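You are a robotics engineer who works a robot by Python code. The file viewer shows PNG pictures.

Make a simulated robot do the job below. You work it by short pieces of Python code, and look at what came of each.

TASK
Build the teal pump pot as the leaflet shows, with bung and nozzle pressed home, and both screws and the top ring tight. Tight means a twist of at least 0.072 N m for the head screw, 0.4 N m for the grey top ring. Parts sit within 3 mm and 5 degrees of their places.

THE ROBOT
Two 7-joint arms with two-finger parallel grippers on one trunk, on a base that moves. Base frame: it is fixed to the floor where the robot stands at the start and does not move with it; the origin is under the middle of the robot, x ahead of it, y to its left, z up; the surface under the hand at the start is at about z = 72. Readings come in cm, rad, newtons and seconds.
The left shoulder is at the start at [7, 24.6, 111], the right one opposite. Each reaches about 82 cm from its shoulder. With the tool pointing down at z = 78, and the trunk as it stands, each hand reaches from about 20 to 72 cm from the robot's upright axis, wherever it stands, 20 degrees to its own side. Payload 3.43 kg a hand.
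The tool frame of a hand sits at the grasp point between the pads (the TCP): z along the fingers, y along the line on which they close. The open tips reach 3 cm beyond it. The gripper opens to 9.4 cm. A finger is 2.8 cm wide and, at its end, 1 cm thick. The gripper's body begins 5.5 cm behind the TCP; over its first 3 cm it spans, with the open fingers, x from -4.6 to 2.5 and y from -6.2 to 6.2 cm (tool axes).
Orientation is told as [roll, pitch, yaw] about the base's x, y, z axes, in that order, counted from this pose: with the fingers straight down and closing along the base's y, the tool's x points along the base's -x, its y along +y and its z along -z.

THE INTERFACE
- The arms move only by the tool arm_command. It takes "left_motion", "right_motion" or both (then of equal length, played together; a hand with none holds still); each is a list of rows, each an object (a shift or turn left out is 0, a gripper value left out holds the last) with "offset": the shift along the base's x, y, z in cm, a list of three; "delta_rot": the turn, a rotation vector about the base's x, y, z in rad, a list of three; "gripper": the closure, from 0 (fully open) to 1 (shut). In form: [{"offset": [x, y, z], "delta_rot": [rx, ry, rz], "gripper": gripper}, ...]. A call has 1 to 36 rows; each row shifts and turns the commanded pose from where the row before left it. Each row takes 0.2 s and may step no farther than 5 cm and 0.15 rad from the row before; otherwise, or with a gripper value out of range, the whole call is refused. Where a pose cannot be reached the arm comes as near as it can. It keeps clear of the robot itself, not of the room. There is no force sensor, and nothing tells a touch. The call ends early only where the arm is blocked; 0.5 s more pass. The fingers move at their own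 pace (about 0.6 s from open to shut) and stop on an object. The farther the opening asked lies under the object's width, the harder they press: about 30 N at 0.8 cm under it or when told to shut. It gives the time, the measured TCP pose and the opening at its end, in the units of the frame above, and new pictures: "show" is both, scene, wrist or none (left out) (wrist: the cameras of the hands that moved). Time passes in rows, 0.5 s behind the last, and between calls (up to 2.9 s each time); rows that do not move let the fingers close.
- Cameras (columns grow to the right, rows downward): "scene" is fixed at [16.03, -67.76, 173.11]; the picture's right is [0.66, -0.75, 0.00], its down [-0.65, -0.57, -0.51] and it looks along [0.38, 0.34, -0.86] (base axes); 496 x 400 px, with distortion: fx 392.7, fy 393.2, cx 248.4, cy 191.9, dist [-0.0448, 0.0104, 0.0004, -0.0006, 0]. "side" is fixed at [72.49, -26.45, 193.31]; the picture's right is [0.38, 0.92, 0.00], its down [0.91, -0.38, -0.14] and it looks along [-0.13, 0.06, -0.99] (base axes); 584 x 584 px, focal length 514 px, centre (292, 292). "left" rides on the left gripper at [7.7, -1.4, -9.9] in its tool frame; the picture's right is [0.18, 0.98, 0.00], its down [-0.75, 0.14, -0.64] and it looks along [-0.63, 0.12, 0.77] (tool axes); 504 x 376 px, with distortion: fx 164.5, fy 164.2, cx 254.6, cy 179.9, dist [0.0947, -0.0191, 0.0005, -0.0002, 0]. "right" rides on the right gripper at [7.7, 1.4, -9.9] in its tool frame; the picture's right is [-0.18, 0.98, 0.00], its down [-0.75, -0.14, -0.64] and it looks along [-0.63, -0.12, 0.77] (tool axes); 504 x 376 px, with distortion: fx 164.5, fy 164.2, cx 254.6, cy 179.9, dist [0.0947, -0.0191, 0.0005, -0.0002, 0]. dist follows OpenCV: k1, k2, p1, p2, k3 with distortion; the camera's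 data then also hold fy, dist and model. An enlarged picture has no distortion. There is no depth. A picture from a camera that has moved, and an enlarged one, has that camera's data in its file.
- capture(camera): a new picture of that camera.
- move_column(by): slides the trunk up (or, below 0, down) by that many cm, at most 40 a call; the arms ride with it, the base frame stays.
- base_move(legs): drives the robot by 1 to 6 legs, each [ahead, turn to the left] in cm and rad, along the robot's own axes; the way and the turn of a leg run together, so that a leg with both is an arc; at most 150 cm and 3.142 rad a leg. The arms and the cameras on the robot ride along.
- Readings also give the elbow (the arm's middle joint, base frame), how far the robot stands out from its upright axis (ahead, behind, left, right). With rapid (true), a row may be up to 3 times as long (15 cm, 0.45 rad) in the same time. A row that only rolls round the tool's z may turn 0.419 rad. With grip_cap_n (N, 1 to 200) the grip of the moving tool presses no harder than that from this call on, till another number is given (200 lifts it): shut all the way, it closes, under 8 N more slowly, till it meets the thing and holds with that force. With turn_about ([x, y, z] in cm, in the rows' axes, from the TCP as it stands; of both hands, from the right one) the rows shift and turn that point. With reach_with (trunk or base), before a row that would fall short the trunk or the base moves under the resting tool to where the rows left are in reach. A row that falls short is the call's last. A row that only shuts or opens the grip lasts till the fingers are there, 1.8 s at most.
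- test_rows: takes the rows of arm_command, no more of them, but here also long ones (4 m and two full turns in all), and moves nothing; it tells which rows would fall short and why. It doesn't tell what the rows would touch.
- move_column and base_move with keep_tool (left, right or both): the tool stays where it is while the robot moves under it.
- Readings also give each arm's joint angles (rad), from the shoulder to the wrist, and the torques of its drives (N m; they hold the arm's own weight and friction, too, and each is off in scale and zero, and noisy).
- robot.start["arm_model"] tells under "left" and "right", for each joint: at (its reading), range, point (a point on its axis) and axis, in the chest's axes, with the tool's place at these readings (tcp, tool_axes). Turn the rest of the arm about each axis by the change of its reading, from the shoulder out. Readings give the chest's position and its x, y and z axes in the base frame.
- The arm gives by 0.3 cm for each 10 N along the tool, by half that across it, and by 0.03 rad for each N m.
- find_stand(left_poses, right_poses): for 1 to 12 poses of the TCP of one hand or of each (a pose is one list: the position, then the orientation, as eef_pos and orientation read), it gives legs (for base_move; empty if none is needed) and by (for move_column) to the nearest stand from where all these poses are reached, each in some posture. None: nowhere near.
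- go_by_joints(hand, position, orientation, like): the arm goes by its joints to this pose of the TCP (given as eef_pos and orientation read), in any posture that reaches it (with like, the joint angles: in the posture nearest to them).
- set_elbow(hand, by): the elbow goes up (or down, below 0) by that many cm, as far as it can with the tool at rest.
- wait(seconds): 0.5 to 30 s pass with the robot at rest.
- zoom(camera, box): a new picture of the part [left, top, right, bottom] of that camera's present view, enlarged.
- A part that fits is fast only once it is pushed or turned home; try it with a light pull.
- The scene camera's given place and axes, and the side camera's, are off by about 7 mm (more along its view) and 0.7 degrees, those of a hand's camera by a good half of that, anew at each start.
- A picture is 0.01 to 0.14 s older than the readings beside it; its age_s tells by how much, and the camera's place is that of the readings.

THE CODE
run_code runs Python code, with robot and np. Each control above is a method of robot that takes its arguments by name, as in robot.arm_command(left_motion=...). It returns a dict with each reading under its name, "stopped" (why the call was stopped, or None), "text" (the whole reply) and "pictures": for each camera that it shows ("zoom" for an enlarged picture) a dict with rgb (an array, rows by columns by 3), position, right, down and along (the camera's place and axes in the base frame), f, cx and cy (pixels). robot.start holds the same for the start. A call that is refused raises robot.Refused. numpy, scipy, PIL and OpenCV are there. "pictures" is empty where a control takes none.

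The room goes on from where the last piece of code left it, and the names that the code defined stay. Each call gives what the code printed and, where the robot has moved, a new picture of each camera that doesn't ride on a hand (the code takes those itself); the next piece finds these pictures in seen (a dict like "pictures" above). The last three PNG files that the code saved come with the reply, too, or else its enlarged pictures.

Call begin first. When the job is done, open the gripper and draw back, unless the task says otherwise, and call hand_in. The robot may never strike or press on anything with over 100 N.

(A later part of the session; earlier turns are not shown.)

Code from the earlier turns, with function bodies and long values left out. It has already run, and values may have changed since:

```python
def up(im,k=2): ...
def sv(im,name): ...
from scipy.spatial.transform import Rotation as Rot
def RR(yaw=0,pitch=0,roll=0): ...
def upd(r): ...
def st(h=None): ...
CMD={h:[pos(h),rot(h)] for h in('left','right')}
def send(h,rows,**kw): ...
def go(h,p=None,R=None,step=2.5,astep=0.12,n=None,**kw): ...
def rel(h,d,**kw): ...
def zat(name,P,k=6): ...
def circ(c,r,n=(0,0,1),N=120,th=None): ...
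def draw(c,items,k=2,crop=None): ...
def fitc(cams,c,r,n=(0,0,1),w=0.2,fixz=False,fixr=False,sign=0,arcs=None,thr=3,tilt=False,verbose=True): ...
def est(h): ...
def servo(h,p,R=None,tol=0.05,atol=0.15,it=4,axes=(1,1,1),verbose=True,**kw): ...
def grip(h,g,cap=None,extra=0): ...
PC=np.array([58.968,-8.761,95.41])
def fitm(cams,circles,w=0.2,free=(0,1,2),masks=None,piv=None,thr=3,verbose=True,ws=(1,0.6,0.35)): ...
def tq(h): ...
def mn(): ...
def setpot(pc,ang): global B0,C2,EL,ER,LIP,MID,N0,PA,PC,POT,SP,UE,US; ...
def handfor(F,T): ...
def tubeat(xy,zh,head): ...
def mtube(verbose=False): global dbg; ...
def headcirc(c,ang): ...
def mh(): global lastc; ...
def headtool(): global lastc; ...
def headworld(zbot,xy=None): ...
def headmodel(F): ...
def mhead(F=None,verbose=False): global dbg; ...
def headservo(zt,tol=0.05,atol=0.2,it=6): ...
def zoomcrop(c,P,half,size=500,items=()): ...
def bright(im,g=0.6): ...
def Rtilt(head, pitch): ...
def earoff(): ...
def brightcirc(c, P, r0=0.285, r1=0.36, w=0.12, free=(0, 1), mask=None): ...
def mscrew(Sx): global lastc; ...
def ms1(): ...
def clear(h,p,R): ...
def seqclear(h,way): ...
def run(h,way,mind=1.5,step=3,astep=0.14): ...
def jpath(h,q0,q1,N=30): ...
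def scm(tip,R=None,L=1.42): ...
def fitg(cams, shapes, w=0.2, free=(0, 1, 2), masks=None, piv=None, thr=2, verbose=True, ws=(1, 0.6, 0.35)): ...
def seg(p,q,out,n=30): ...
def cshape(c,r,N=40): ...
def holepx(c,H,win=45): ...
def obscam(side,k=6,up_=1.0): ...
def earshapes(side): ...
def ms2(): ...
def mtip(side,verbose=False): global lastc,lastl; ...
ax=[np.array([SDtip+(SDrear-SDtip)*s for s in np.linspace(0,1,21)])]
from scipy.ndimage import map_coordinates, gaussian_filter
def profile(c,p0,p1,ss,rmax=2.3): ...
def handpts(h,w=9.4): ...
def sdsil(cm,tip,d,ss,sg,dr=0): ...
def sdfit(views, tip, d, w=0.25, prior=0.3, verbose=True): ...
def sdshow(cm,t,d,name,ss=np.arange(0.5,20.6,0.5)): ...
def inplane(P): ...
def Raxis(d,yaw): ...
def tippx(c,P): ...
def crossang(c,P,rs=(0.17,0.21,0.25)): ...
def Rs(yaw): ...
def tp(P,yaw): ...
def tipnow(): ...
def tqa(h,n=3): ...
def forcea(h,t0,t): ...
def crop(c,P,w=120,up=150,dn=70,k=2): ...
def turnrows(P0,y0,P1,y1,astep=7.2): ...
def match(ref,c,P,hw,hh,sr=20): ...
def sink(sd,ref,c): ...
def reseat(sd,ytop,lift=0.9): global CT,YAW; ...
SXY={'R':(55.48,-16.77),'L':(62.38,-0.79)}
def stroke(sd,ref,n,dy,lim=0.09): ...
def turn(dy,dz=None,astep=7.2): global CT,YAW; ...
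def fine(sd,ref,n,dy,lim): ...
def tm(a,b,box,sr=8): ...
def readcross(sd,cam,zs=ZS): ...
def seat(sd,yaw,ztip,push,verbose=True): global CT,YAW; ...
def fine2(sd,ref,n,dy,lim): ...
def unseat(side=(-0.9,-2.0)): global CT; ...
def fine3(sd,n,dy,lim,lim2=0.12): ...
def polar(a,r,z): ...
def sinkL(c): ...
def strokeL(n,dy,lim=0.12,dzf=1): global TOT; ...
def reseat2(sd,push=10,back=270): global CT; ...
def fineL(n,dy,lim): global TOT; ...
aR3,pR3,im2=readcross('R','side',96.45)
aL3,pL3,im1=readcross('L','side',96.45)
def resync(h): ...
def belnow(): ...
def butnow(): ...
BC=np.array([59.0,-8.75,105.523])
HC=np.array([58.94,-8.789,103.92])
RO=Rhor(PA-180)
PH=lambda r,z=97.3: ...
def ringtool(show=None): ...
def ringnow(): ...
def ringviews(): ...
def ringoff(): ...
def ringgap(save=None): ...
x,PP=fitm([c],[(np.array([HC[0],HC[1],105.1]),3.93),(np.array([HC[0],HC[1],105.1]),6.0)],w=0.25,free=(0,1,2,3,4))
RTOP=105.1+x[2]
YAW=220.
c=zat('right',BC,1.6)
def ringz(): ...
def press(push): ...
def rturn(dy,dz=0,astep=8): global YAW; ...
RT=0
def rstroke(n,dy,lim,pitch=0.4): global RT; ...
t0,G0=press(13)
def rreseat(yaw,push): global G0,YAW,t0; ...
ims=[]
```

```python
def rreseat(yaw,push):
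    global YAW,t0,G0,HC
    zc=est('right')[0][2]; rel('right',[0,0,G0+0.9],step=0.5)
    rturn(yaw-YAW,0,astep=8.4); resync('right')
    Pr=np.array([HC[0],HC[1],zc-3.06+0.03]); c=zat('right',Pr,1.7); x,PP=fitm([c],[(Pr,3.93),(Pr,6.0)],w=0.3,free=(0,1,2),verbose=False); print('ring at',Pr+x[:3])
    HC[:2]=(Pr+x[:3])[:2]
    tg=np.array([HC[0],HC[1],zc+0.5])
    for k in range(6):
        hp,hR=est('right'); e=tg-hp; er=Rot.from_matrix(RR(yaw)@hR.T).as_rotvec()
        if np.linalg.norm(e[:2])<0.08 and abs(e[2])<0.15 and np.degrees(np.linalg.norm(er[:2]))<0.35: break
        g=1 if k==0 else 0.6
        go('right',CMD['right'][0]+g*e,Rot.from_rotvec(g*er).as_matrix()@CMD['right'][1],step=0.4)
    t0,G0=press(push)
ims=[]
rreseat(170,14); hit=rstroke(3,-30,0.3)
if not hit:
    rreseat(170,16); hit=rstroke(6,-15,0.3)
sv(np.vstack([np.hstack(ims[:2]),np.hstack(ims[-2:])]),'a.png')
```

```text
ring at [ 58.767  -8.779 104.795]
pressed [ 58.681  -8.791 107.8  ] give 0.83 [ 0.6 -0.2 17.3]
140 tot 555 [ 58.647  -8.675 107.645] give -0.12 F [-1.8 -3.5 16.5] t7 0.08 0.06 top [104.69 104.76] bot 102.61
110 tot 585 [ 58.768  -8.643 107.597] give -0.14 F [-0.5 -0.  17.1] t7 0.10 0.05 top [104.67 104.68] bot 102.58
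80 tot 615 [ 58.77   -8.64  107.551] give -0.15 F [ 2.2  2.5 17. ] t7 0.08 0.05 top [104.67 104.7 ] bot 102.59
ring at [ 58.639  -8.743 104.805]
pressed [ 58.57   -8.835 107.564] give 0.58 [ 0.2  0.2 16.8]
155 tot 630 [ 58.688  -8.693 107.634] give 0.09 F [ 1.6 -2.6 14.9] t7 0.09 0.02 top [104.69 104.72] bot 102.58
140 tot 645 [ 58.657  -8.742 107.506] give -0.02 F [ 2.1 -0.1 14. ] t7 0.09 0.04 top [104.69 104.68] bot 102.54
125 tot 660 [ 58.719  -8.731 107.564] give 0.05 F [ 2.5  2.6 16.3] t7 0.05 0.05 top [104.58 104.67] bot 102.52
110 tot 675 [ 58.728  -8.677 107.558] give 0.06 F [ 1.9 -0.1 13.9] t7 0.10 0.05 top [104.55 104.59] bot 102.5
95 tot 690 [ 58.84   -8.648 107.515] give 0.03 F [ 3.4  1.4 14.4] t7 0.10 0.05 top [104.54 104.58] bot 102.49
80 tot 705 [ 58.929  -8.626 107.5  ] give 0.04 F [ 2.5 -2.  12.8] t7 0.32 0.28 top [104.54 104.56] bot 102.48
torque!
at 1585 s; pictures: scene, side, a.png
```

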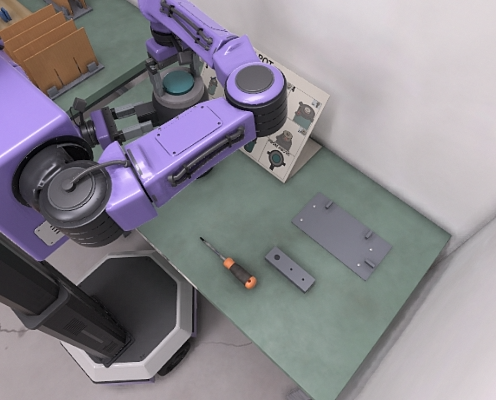

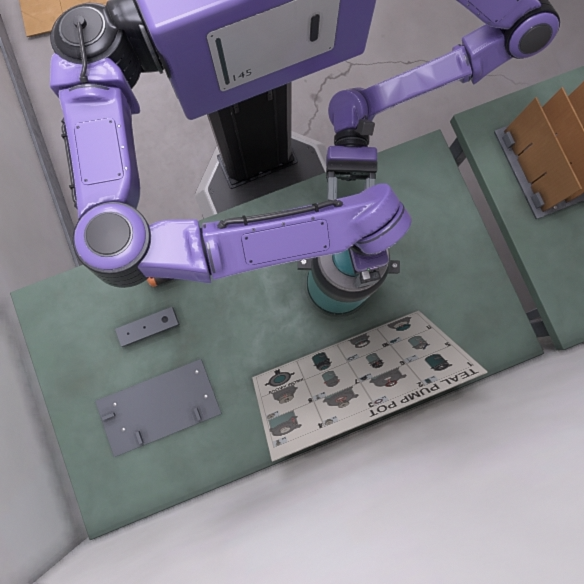

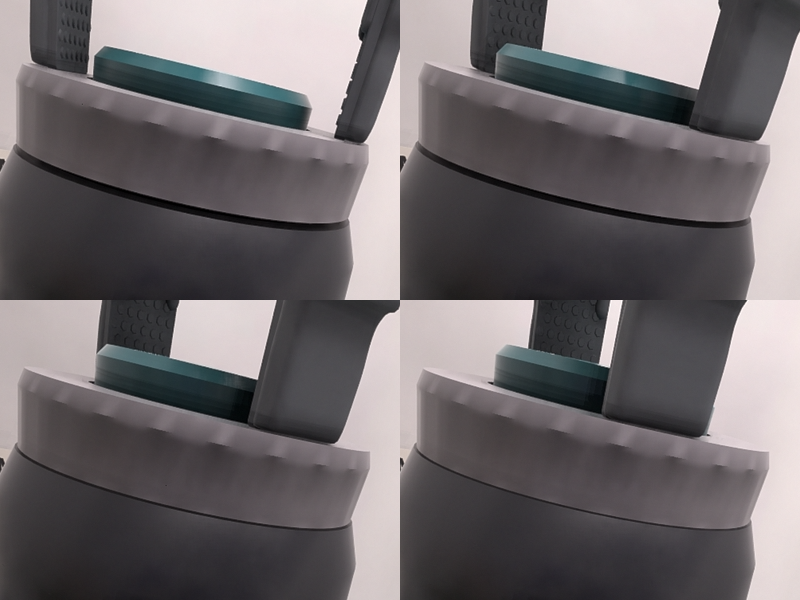

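```python
ims=[]
rreseat(150,25)
HT0=PC+US*11.6; HT0[2]=99.65
refH=zat('left',HT0,3)
def hoodshift():
    c=zat('left',HT0,3); d,q=match(refH,c,HT0,110,30,sr=40); n=refH.proj((HT0+UE)[None])[0]-refH.proj(HT0[None])[0]; return d@n/(n@n),q
def tighten(n,dy,lim):
    global RT
    for k in range(n):
        rturn(dy,0); ta=tq('right')[6]; RT-=dy; t=tqa('right',1); hp,hR=est('right')
        print('%.0f tot %.0f'%(YAW,RT),hp,'F',forcea('right',t0,t).round(1),'t7 %.2f %.2f'%(ta,t[6]),'hood %.2f %.2f'%hoodshift())
        if ta>lim: print('torque!'); return True
    return False
hit=tighten(10,-3,0.62)
sv(up(refH.rgb,1),'a.png'); sv(ringz()[2].rgb,'b.png')
```

```text
ring at [ 58.796  -8.699 104.509]
pressed [ 58.807  -8.806 107.51 ] give 1.17 [-0.2 -1.8 26. ]
147 tot 708 [ 58.719  -8.808 107.488] F [-0.3 -1.8 25.5] t7 0.37 0.29 hood 0.01 0.99
144 tot 711 [ 58.708  -8.907 107.443] F [-0.8 -2.3 23.9] t7 0.48 0.44 hood -0.14 0.98
141 tot 714 [ 58.76   -8.827 107.482] F [-0.7 -2.9 23.9] t7 0.54 0.49 hood -0.13 0.98
138 tot 717 [ 58.79   -8.851 107.441] F [-0.7 -3.2 24. ] t7 0.61 0.60 hood -0.13 0.98
135 tot 720 [ 58.785  -8.813 107.466] F [ 0.8 -1.9 24.2] t7 0.69 0.66 hood -0.08 0.97
torque!
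at 1606 s; pictures: scene, side, a.png, b.png
```

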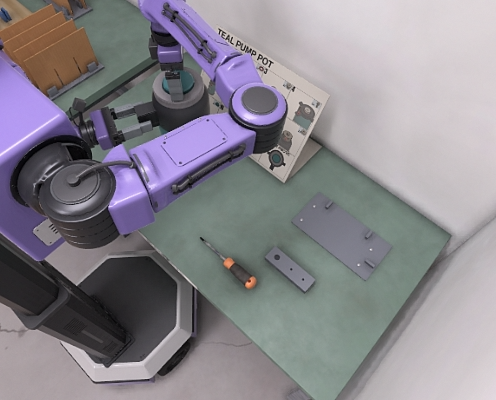

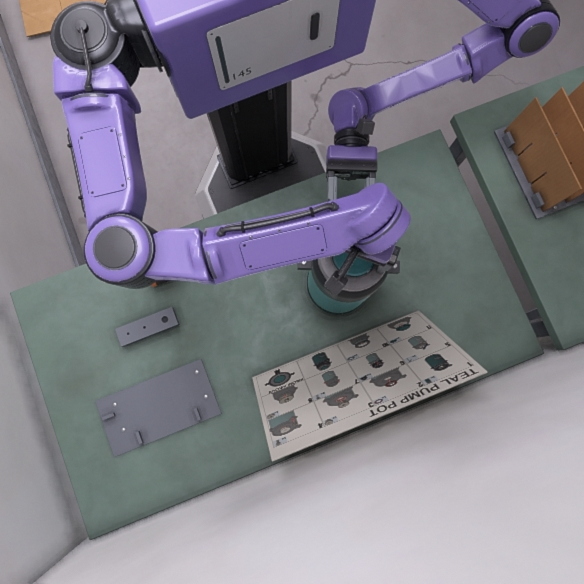

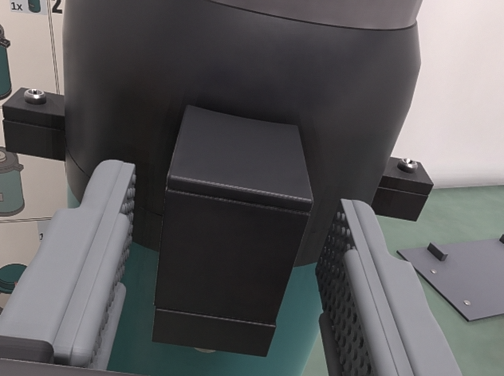

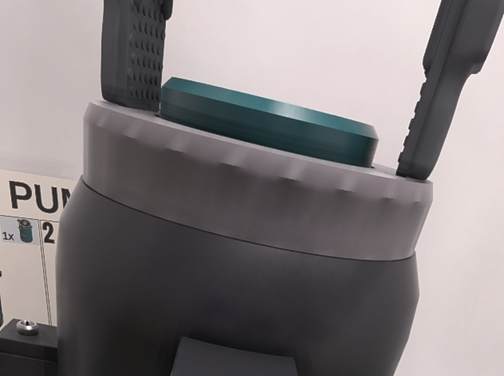

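```python
rel('right',[0,0,G0+0.6],step=0.3); rel('right',[0,0,4],step=1.5); resync('right')
cl=ringz()[2]; sv(up(cl.rgb,2),'a.png')
run('right',[([HC[0],HC[1],113],RR(60)),([55,-32,110],RR(60)),([50,-45,100],RR(60))])
go('left',PH(17),RO,step=1.5)
run('left',[([45.5,9,97.3],RO),([48,17,98],RO)],mind=1.5); grip('left',0,cap=200)
upd(robot.wait(seconds=3))
cs=zat('scene',HC+[0,0,-3],4.2); cd=zat('side',HC+[0,0,-3],4)
f0=fitc([cs,cd],[HC[0],HC[1],104.45],6.0,w=0.25,tilt=True)
f1=fitc([cs,cd],[HC[0],HC[1],105.52],3.5,w=0.25,tilt=True)
for sd,P in (('R',pR3),('L',pL3)): SXY[sd]=(P[0]-0.15,P[1])
aR4,pR4,im2=readcross('R','side',96.40); aL4,pL4,im1=readcross('L','side',96.40)
print('screw mid',(pR4+pL4)/2,'ear dir',np.degrees(np.arctan2(*(pL4-pR4)[[1,0]])))
sv(up(cs.rgb,2),'b.png'); sv(up(cd.rgb,2),'c.png')
st('left');st('right')
```

```text
{'pot': 3.1, 'leaf': 25.0, 'table': 25.0, 'wall': 24.3} every row is in reach
{'pot': 2.4, 'leaf': 30.5, 'table': 20.3, 'wall': 38.6} every row is in reach
circle [ 58.857  -8.792 104.452] r 6.006 ('tilt deg', array([-0.034,  0.101])) n [119, 113] med px 0.03
circle [ 58.866  -8.672 105.309] r 3.699 ('tilt deg', array([-3.342, -1.633])) n [93, 88] med px 0.35
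R side [ 55.086 -16.633  96.4  ] cross 23.7 (26)
L side [62.499 -0.887 96.4  ] cross 82.7 (10)
screw mid [58.792 -8.76  96.4  ] ear dir 64.7920639411581
left [47.63 16.81 98.08] [  45.95   89.78 -157.96] w 9.35 q [ 0.803  1.689  1.11   2.368  1.721 -1.192 -0.246] tq [ 1.41  4.78  2.83  4.13 -0.57 -0.65 -0.03] elb [20.11, 43.45, 123.51]
right [ 49.98 -44.86  99.91] [-0.17  0.11 59.87] w 9.39 q [ 1.71   1.635  1.248  2.321 -1.169 -1.737  0.185] tq [ 6.11 -1.39  7.23  0.57 -0.03  0.02 -0.05] elb [22.84, -63.81, 123.41]
at 1622 s; pictures: scene, side, a.png, b.png, c.png
```

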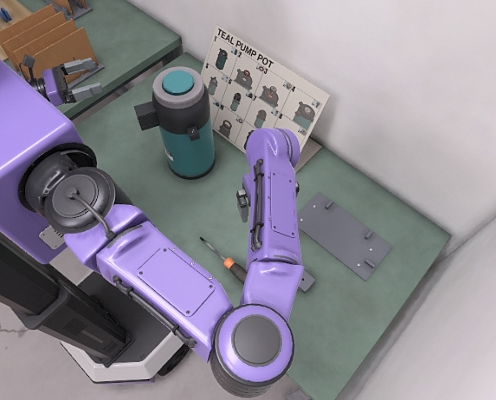

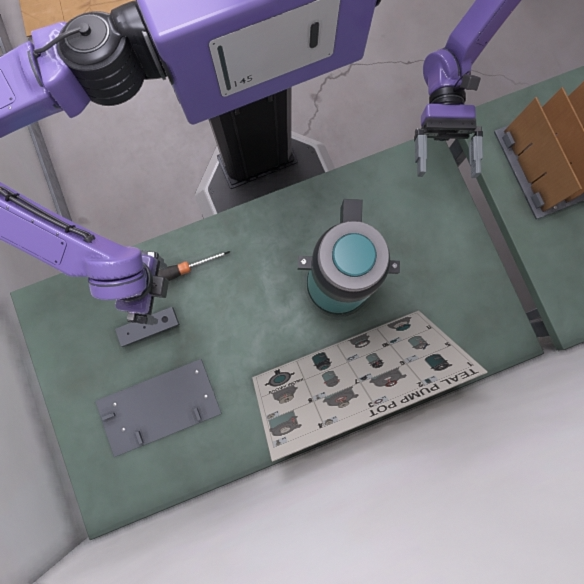

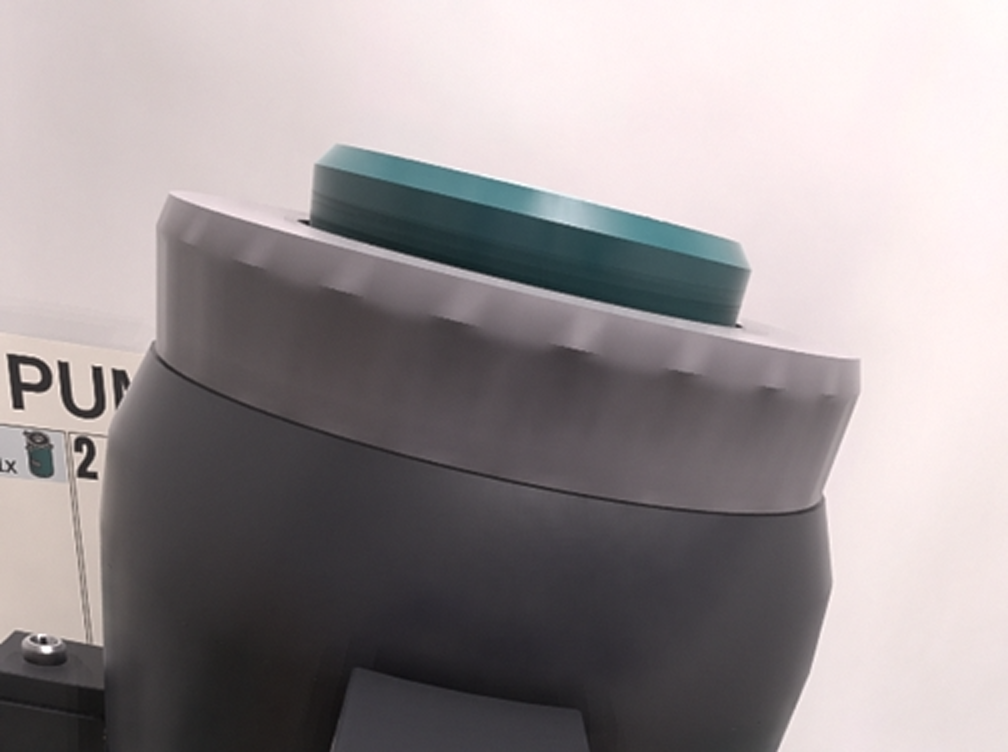

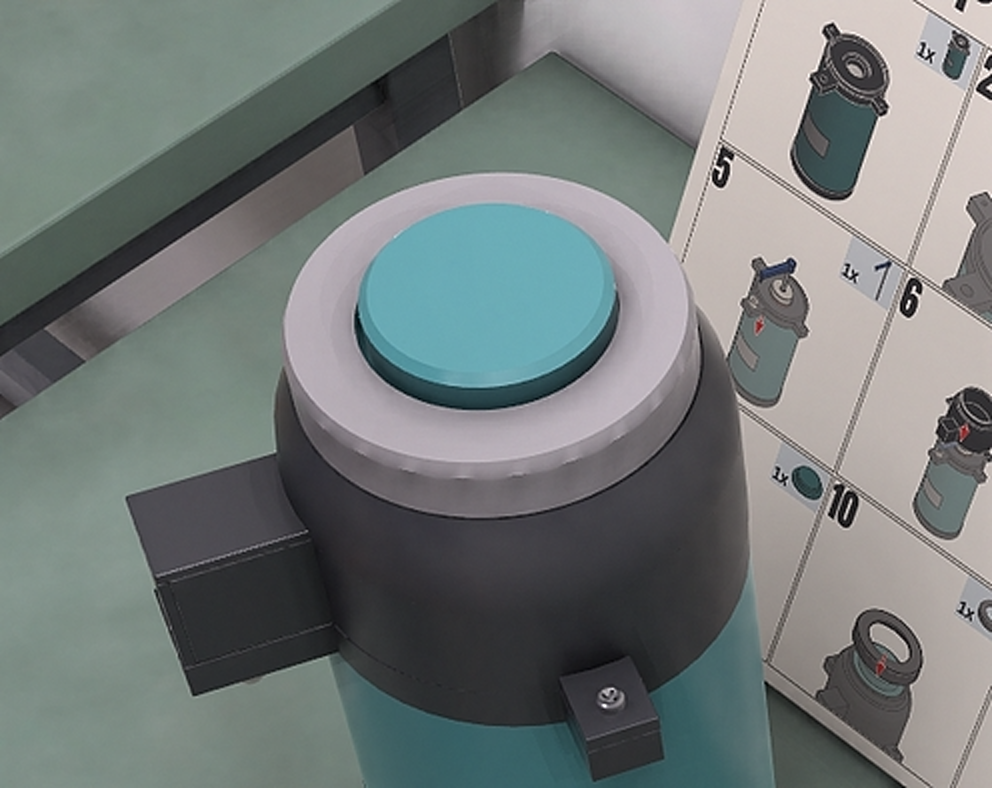

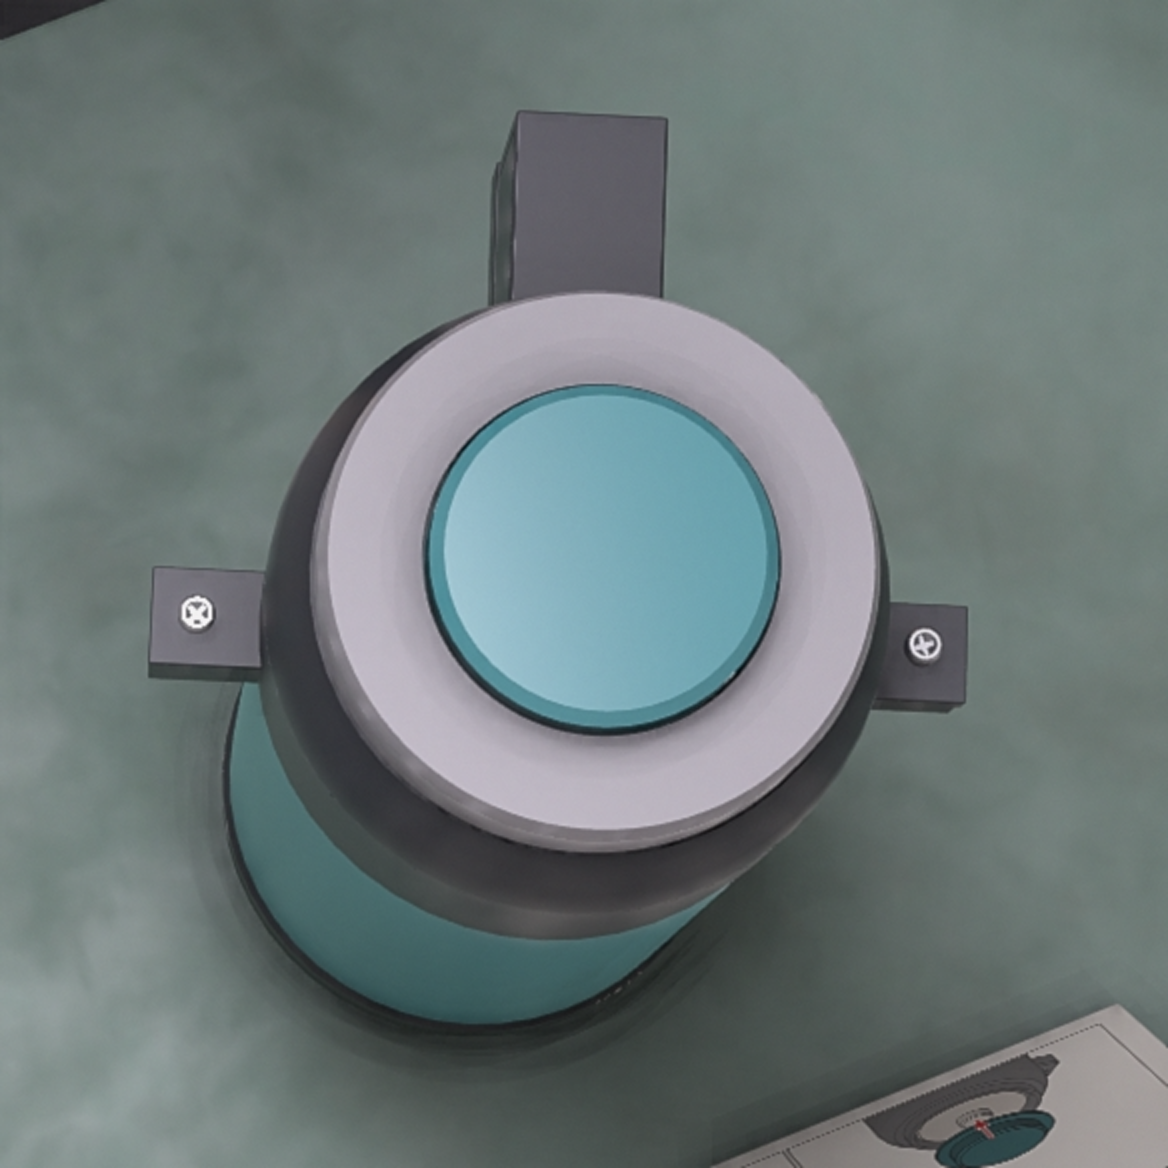

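```python
f1=fitc([cs,cd],[f0[0]+0.03,f0[1]+0.02,105.52],3.5,w=0.09,tilt=True)
print('button - ring',f1[:2]-f0[:2])
a=np.hstack([draw(cd,[circ(f1[:3],f1[3]),circ(f0[:3],f0[3])],k=1)]); sv(up(a,1),'a.png')
c=zat('scene',PC+US*9.8+[0,0,-2],8); sv(up(c.rgb,1),'b.png')
c=zat('side',np.array([41.4,-40,73.5]),4); sv(draw(c,ax,k=1),'c.png')
```

```text
circle [ 58.919  -8.869 105.531] r 3.499 ('tilt deg', array([-0.115,  0.016])) n [97, 120] med px 0.01
button - ring [ 0.062 -0.077]
at 1622 s; pictures: a.png, b.png, c.png
```

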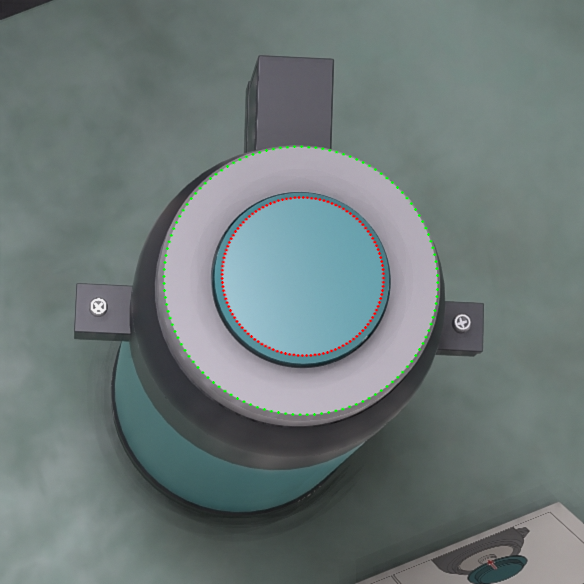

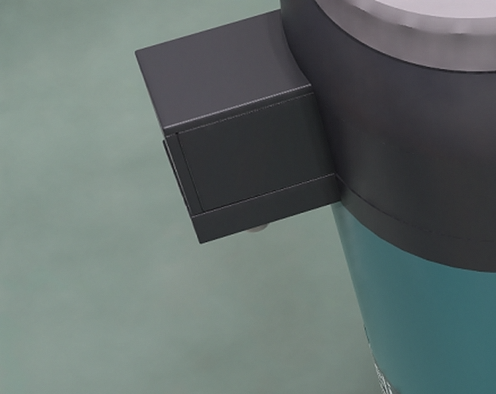

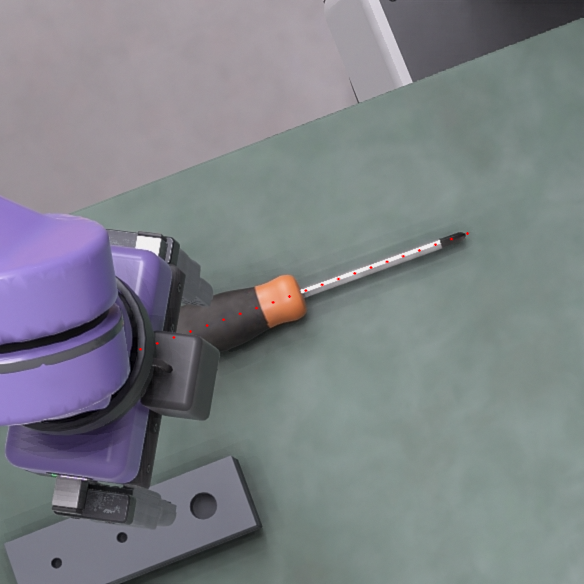

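Request:
hand_in()

```text
Handed in.
```

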